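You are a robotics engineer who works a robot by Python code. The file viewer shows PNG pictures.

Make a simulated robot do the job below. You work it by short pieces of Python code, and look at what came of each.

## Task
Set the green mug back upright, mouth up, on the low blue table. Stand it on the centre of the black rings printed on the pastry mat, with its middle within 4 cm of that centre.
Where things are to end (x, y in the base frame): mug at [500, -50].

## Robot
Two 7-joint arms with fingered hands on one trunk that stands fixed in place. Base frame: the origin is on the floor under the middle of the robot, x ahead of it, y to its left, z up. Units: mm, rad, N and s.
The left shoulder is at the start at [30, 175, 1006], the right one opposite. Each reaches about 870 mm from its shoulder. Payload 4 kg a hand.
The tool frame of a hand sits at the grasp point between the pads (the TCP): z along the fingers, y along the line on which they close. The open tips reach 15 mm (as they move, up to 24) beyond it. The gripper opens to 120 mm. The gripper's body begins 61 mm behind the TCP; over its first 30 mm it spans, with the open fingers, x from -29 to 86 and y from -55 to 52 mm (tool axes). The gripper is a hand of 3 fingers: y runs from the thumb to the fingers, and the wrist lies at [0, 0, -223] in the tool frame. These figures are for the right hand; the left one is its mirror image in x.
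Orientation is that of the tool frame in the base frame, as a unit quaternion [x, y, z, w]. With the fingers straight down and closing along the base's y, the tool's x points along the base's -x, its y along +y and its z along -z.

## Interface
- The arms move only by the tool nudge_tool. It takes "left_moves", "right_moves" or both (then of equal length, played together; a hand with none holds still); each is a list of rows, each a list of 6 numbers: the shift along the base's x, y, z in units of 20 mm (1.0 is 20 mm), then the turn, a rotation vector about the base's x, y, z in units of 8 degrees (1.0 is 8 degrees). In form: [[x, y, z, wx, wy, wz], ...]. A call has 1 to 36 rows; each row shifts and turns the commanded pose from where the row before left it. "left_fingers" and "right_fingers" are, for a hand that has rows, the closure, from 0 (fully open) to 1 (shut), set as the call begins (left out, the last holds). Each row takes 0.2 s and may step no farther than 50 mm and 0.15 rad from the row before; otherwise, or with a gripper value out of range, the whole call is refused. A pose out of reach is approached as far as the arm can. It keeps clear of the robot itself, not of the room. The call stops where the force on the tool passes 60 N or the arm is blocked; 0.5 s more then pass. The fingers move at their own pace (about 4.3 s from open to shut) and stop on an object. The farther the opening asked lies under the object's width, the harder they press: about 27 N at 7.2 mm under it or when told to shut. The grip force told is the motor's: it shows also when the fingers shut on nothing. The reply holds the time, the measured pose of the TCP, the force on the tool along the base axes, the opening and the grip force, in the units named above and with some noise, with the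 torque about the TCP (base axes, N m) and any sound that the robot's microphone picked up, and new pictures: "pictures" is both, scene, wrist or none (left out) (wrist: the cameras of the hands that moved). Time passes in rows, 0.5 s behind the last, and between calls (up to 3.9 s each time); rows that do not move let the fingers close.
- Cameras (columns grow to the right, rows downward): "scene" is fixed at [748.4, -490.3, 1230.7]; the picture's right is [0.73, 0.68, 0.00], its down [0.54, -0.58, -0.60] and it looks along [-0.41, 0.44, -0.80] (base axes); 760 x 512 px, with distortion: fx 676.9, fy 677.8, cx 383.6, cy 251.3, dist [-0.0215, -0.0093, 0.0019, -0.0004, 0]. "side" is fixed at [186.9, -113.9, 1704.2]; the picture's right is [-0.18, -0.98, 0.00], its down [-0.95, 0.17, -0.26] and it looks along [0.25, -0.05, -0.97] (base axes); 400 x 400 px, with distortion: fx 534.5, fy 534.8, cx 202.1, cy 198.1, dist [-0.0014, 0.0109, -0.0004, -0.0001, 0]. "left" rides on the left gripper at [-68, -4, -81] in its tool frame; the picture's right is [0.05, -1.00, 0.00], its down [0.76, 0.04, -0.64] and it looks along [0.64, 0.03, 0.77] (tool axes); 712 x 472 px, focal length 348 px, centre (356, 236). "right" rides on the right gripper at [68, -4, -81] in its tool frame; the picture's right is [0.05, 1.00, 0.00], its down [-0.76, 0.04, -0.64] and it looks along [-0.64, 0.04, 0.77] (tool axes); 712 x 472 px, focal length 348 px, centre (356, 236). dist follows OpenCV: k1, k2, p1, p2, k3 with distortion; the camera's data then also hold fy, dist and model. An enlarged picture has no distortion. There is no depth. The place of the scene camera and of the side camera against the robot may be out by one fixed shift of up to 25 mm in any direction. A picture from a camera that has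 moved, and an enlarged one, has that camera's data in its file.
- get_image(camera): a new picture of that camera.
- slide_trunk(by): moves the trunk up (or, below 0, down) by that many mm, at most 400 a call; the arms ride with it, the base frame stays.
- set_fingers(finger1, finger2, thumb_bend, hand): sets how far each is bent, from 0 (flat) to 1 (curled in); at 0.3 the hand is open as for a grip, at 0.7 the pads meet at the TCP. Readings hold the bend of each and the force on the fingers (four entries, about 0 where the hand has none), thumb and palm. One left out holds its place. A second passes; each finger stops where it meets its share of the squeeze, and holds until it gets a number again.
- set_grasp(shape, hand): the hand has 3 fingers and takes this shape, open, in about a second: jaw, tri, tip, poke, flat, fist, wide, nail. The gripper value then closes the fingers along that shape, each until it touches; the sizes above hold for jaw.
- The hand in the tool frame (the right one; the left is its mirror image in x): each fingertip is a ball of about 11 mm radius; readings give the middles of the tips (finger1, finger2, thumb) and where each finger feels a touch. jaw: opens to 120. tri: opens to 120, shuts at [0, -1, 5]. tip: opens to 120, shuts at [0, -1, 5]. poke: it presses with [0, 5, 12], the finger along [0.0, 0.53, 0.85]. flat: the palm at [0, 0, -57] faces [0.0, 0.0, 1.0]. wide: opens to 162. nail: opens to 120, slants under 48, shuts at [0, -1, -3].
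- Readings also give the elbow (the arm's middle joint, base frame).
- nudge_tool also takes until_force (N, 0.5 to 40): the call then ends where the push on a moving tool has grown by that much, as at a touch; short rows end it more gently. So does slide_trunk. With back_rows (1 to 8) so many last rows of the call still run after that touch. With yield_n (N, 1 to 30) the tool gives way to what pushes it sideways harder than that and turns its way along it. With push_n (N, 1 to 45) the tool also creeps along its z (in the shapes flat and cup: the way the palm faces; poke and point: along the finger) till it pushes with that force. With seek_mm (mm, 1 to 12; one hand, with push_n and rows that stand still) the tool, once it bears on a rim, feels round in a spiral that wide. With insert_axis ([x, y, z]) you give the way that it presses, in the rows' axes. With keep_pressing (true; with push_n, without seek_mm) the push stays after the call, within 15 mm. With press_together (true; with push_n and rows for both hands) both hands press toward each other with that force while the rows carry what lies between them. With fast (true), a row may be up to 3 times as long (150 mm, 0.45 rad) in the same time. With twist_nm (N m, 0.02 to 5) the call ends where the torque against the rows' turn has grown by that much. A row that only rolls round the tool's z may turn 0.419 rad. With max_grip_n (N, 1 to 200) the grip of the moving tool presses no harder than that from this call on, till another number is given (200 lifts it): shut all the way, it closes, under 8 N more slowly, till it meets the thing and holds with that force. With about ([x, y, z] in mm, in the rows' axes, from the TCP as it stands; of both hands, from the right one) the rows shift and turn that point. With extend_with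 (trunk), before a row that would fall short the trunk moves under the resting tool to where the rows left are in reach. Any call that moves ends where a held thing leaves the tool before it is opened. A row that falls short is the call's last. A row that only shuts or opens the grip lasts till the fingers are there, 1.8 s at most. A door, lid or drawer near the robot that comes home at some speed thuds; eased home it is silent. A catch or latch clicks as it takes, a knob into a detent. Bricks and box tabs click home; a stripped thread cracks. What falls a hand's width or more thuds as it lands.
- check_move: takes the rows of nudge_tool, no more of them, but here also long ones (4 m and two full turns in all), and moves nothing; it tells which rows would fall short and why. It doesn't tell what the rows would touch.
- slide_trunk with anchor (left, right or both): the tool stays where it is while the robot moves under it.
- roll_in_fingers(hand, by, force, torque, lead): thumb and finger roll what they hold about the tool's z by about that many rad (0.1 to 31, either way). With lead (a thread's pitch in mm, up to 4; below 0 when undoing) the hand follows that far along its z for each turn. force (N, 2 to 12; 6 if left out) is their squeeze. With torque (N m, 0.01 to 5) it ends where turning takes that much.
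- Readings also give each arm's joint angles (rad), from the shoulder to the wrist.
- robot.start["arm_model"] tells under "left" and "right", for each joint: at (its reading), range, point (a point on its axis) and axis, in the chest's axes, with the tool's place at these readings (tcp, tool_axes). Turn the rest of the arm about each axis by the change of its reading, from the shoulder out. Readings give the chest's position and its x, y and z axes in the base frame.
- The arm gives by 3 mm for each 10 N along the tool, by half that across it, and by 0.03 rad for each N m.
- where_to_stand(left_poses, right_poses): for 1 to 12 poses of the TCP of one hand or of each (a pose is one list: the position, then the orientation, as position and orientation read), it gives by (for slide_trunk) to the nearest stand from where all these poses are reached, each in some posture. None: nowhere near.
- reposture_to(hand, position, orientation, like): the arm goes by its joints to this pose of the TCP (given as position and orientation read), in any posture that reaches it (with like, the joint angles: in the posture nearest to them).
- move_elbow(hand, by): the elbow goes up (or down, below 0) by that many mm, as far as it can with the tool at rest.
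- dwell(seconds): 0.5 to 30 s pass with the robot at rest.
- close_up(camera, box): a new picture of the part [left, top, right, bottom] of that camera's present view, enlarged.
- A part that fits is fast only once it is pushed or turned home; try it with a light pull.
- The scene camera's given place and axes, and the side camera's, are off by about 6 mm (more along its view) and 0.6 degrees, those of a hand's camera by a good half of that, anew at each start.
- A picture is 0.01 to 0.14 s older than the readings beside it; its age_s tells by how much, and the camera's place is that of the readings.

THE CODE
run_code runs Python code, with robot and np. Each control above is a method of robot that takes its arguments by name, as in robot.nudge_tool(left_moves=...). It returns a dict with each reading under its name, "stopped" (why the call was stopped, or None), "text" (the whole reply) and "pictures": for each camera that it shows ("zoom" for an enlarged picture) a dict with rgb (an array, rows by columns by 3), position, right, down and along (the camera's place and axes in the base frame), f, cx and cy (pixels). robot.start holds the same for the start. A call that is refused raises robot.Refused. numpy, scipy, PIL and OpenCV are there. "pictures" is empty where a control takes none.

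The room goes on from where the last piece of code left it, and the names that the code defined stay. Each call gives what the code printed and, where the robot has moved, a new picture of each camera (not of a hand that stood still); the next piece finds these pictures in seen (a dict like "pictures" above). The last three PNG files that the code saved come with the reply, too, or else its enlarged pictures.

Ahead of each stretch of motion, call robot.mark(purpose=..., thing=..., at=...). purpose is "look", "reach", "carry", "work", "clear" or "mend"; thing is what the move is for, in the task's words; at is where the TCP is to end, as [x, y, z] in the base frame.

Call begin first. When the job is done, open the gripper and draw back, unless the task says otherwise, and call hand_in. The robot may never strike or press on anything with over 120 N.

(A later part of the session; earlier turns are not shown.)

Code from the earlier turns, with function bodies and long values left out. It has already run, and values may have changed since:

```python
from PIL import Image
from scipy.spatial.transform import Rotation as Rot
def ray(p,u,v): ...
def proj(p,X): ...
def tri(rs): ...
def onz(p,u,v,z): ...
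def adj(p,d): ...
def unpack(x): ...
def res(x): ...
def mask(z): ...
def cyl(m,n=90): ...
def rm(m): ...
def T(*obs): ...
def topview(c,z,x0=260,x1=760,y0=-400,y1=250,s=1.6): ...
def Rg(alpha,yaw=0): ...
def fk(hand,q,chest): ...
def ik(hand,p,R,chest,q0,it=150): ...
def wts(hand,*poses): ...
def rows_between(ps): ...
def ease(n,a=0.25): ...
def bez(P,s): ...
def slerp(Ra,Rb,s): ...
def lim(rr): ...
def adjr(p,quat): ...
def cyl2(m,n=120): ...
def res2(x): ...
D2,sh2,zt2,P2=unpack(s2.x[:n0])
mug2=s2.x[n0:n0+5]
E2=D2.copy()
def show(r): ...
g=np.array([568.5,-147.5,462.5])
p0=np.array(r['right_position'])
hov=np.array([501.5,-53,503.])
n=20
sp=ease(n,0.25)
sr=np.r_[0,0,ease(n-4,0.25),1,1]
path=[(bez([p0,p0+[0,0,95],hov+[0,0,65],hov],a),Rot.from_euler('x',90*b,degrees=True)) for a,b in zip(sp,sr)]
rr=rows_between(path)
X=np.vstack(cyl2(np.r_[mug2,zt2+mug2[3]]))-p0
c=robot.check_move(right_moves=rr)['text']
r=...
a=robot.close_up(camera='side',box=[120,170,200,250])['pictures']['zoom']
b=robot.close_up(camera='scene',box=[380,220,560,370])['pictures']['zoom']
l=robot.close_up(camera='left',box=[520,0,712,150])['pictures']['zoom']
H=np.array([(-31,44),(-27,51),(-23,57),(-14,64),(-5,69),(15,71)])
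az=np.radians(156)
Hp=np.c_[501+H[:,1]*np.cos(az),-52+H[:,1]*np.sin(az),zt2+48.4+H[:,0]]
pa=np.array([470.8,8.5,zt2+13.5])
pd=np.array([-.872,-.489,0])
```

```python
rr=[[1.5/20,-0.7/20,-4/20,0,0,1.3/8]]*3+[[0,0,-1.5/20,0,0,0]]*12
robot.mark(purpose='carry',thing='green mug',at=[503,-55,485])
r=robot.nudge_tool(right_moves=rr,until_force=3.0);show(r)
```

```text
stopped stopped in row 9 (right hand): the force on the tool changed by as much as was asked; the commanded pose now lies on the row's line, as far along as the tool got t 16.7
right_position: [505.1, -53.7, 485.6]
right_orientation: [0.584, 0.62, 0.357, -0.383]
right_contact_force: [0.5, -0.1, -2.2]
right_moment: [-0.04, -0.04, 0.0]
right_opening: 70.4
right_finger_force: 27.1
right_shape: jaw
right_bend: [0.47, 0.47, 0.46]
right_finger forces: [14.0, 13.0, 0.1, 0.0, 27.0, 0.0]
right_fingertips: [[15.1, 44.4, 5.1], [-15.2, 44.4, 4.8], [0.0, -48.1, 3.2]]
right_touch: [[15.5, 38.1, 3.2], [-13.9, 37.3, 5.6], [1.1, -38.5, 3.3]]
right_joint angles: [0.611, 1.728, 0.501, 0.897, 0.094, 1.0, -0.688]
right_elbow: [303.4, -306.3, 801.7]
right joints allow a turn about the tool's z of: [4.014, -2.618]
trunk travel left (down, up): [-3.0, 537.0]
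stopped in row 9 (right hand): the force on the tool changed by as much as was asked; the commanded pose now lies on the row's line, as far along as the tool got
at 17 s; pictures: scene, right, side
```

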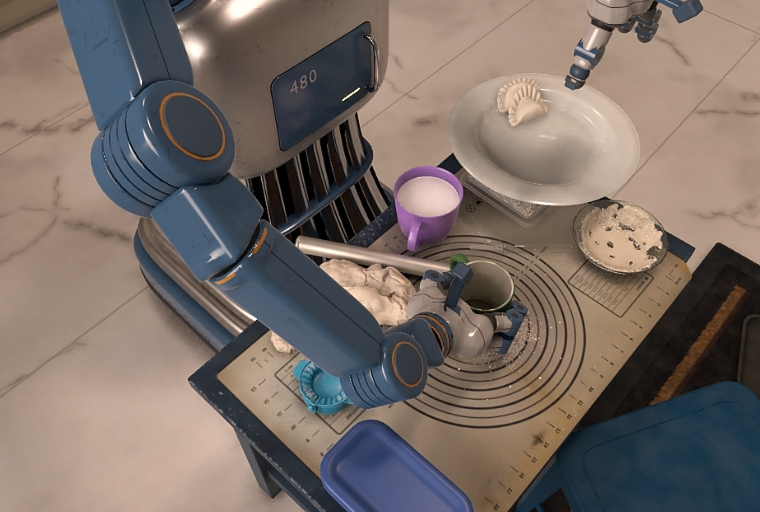

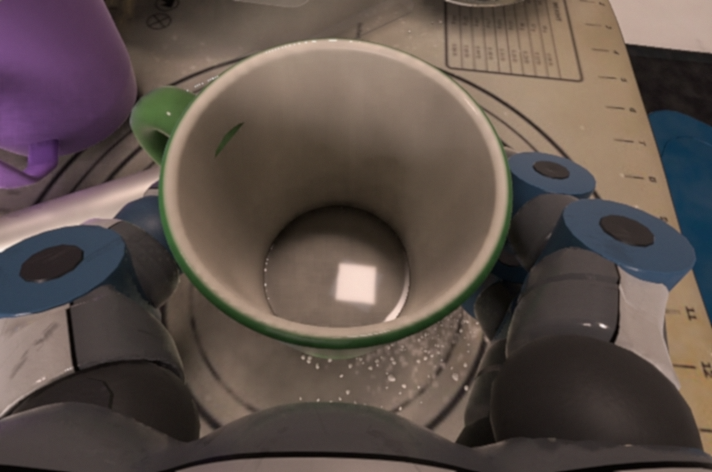

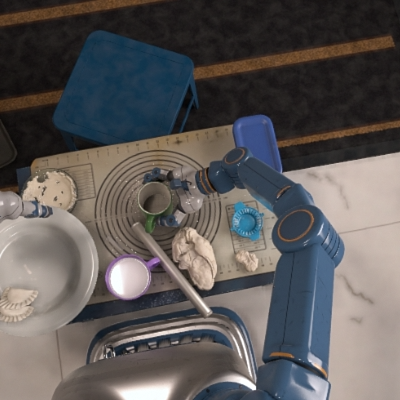

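```python
robot.mark(purpose='clear',thing='green mug',at=[505,-54,485])
r=robot.nudge_tool(right_moves=[[0,0,-0.05,0,0,0]]+[[0]*6]*4,right_fingers=0.0);show(r)
l=robot.close_up(camera='left',box=[520,0,712,150])['pictures']['zoom'];Image.fromarray(l['rgb']).save('l.png')
a=robot.close_up(camera='side',box=[120,170,200,250])['pictures']['zoom'];Image.fromarray(a['rgb']).resize((800,800),Image.LANCZOS).save('a.png')
```

```text
stopped None t 18.1
right_position: [506.0, -54.9, 484.3]
right_orientation: [0.583, 0.62, 0.357, -0.384]
right_contact_force: [0.2, 0.5, -0.5]
right_mean force: [-0.57, 0.31, 0.46]
right_moment: [0.06, -0.03, -0.03]
right_opening: 116.5
right_finger_force: 0.1
right_shape: jaw
right_bend: [0.31, 0.31, 0.31]
right_finger forces: [0.0, 0.0, 0.0, 0.0, 0.0, 0.0]
right_fingertips: [[15.8, 69.0, 5.3], [-15.2, 68.7, 4.9], [-0.7, -70.2, 2.3]]
right_joint angles: [0.609, 1.737, 0.501, 0.88, 0.094, 1.012, -0.686]
right_elbow: [303.2, -305.3, 801.6]
right joints allow a turn about the tool's z of: [4.014, -2.618]
trunk travel left (down, up): [-3.0, 537.0]
at 18 s; pictures: scene, right, side, l.png, a.png
```

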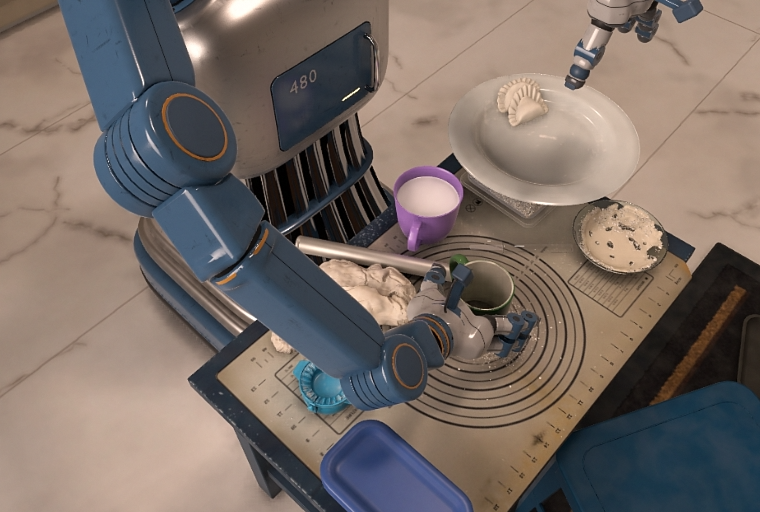

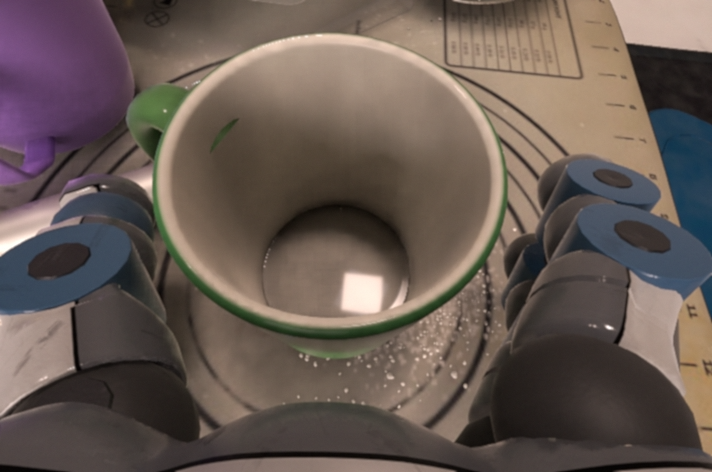

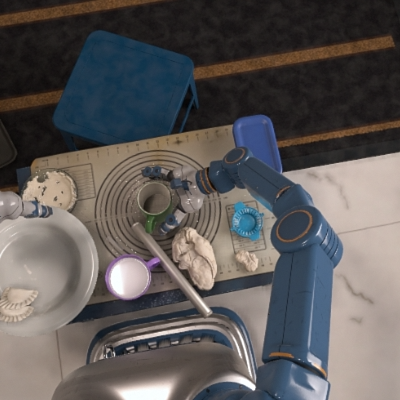

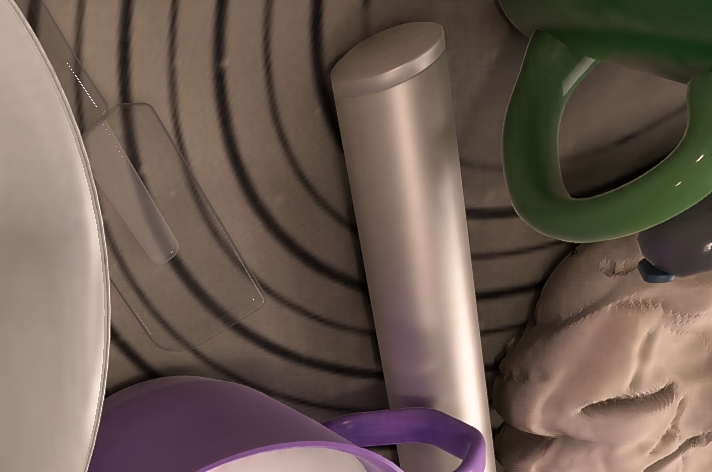

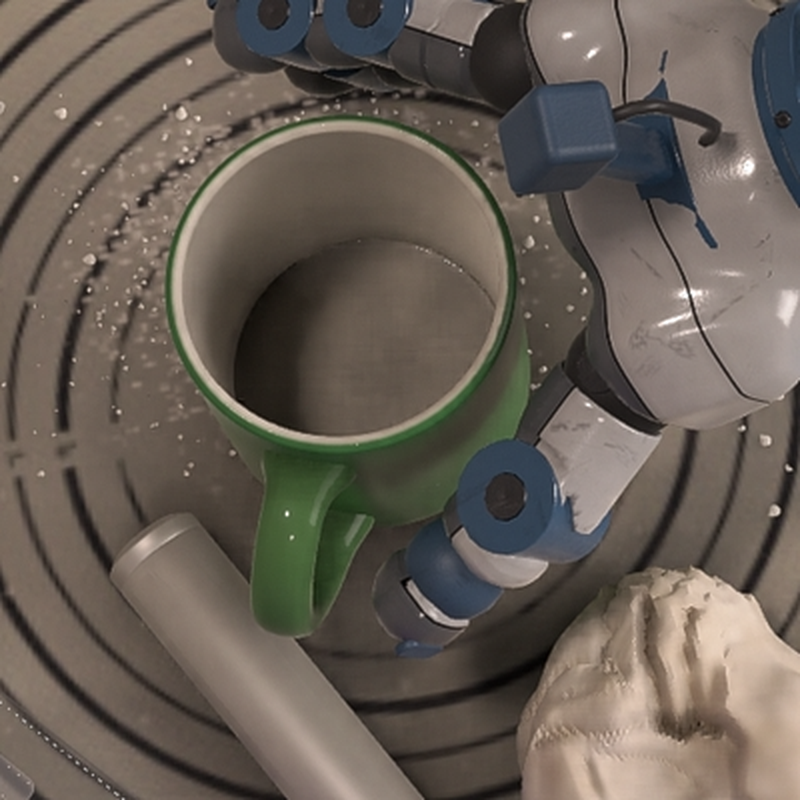

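```python
p0=np.array(r['right_position']);Rn=Rot.from_quat(r['right_orientation']);zn=Rn.as_matrix()[:,2]
end=np.array([510,-200,630.])
path=[(bez([p0,p0-110*zn,end],s),Rn) for s in ease(11,0.4)]
rr=rows_between(path);print(lim(rr))
c=robot.check_move(right_moves=rr)['text'];print(c)
if c.startswith('every'):
    robot.mark(purpose='clear',thing='green mug',at=[float(v) for v in end])
    r=robot.nudge_tool(right_moves=rr);show(r)
a=robot.close_up(camera='side',box=[85,125,255,295])['pictures']['zoom'];Image.fromarray(a['rgb']).resize((800,800),Image.LANCZOS).save('a.png')
b=robot.close_up(camera='scene',box=[290,200,630,440])['pictures']['zoom'];Image.fromarray(b['rgb']).save('b.png')
```

```text
(np.float64(26.460217491033646), np.float64(0.0))
every row is in reach
right fingertips at the last pose, as now bent (base frame): [[577.0, -184.0, 642.0], [578.0, -197.0, 615.0], [439.0, -202.0, 630.0]]
stopped None t 20.6
right_position: [508.1, -201.5, 630.6]
right_orientation: [0.584, 0.62, 0.356, -0.383]
right_contact_force: [1.3, 0.2, -0.7]
right_moment: [0.0, 0.02, -0.03]
right_opening: 119.2
right_finger_force: 0.0
right_shape: jaw
right_bend: [0.3, 0.3, 0.28]
right_finger forces: [0.0, 0.1, 0.0, 0.0, 0.0, 0.2]
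right_fingertips: [[15.9, 70.9, 4.6], [-15.9, 70.5, 4.2], [0.3, -71.5, 3.1]]
right_joint angles: [0.778, 1.304, 0.508, 1.127, 0.119, 1.22, -0.628]
right_elbow: [277.9, -398.4, 922.0]
right joints allow a turn about the tool's z of: [4.014, -2.793]
trunk travel left (down, up): [-3.0, 537.0]
at 21 s; pictures: scene, right, side, a.png, b.png
```

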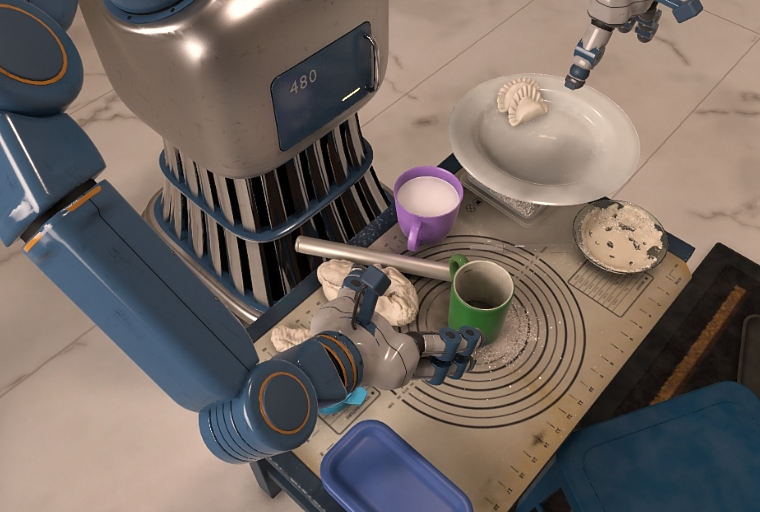

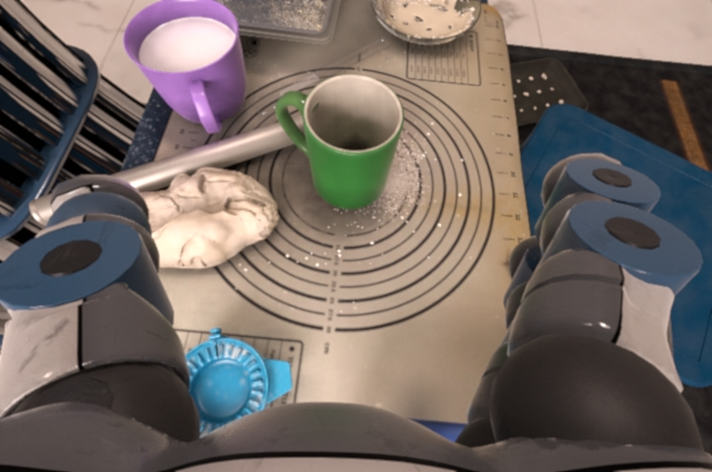

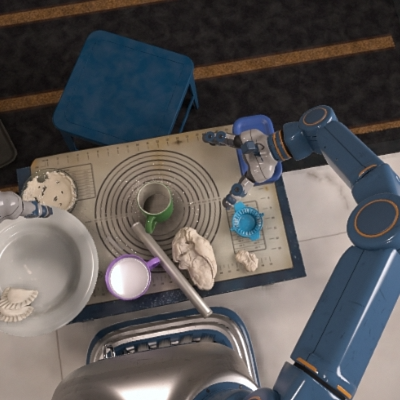

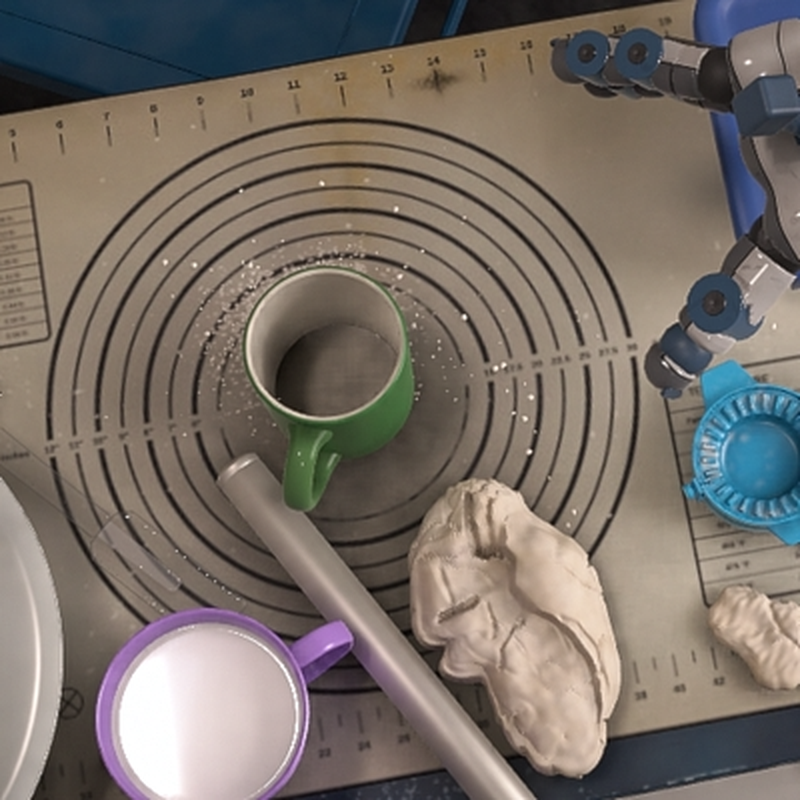

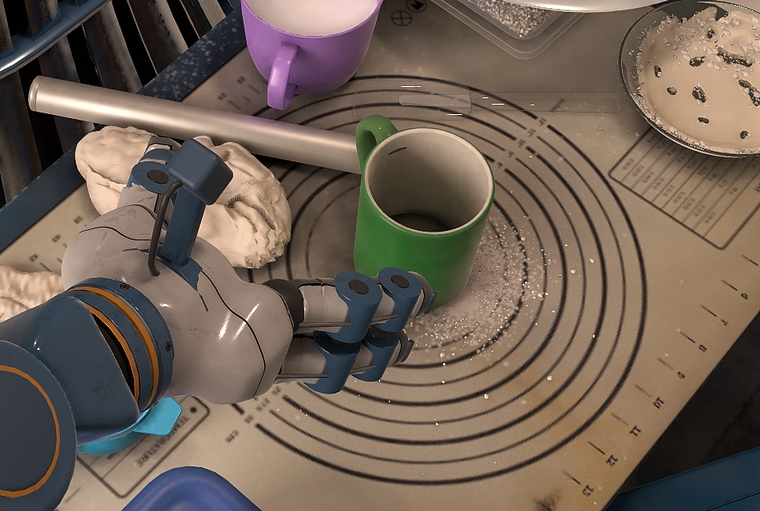

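```python
X,e=T((adj(a,E2[1]),327/2,346/2),(adj(b,E2[0]),429,181))
print('rim centre',X,e,'off ring centre by',np.linalg.norm(X[:2]-[499.5,-48.6]),'off target by',np.linalg.norm(X[:2]-[500,-50]),'rim height',X[2]-zt2)
```

```text
rim centre [503.733 -49.531 517.623] [0.5, 0.5] off ring centre by 4.333948272966368 off target by 3.7620770444693634 rim height 95.62335030613366
at 21 s; pictures: none, as the robot has not moved
```

Request:
hand_in()

```text
Handed in.
```

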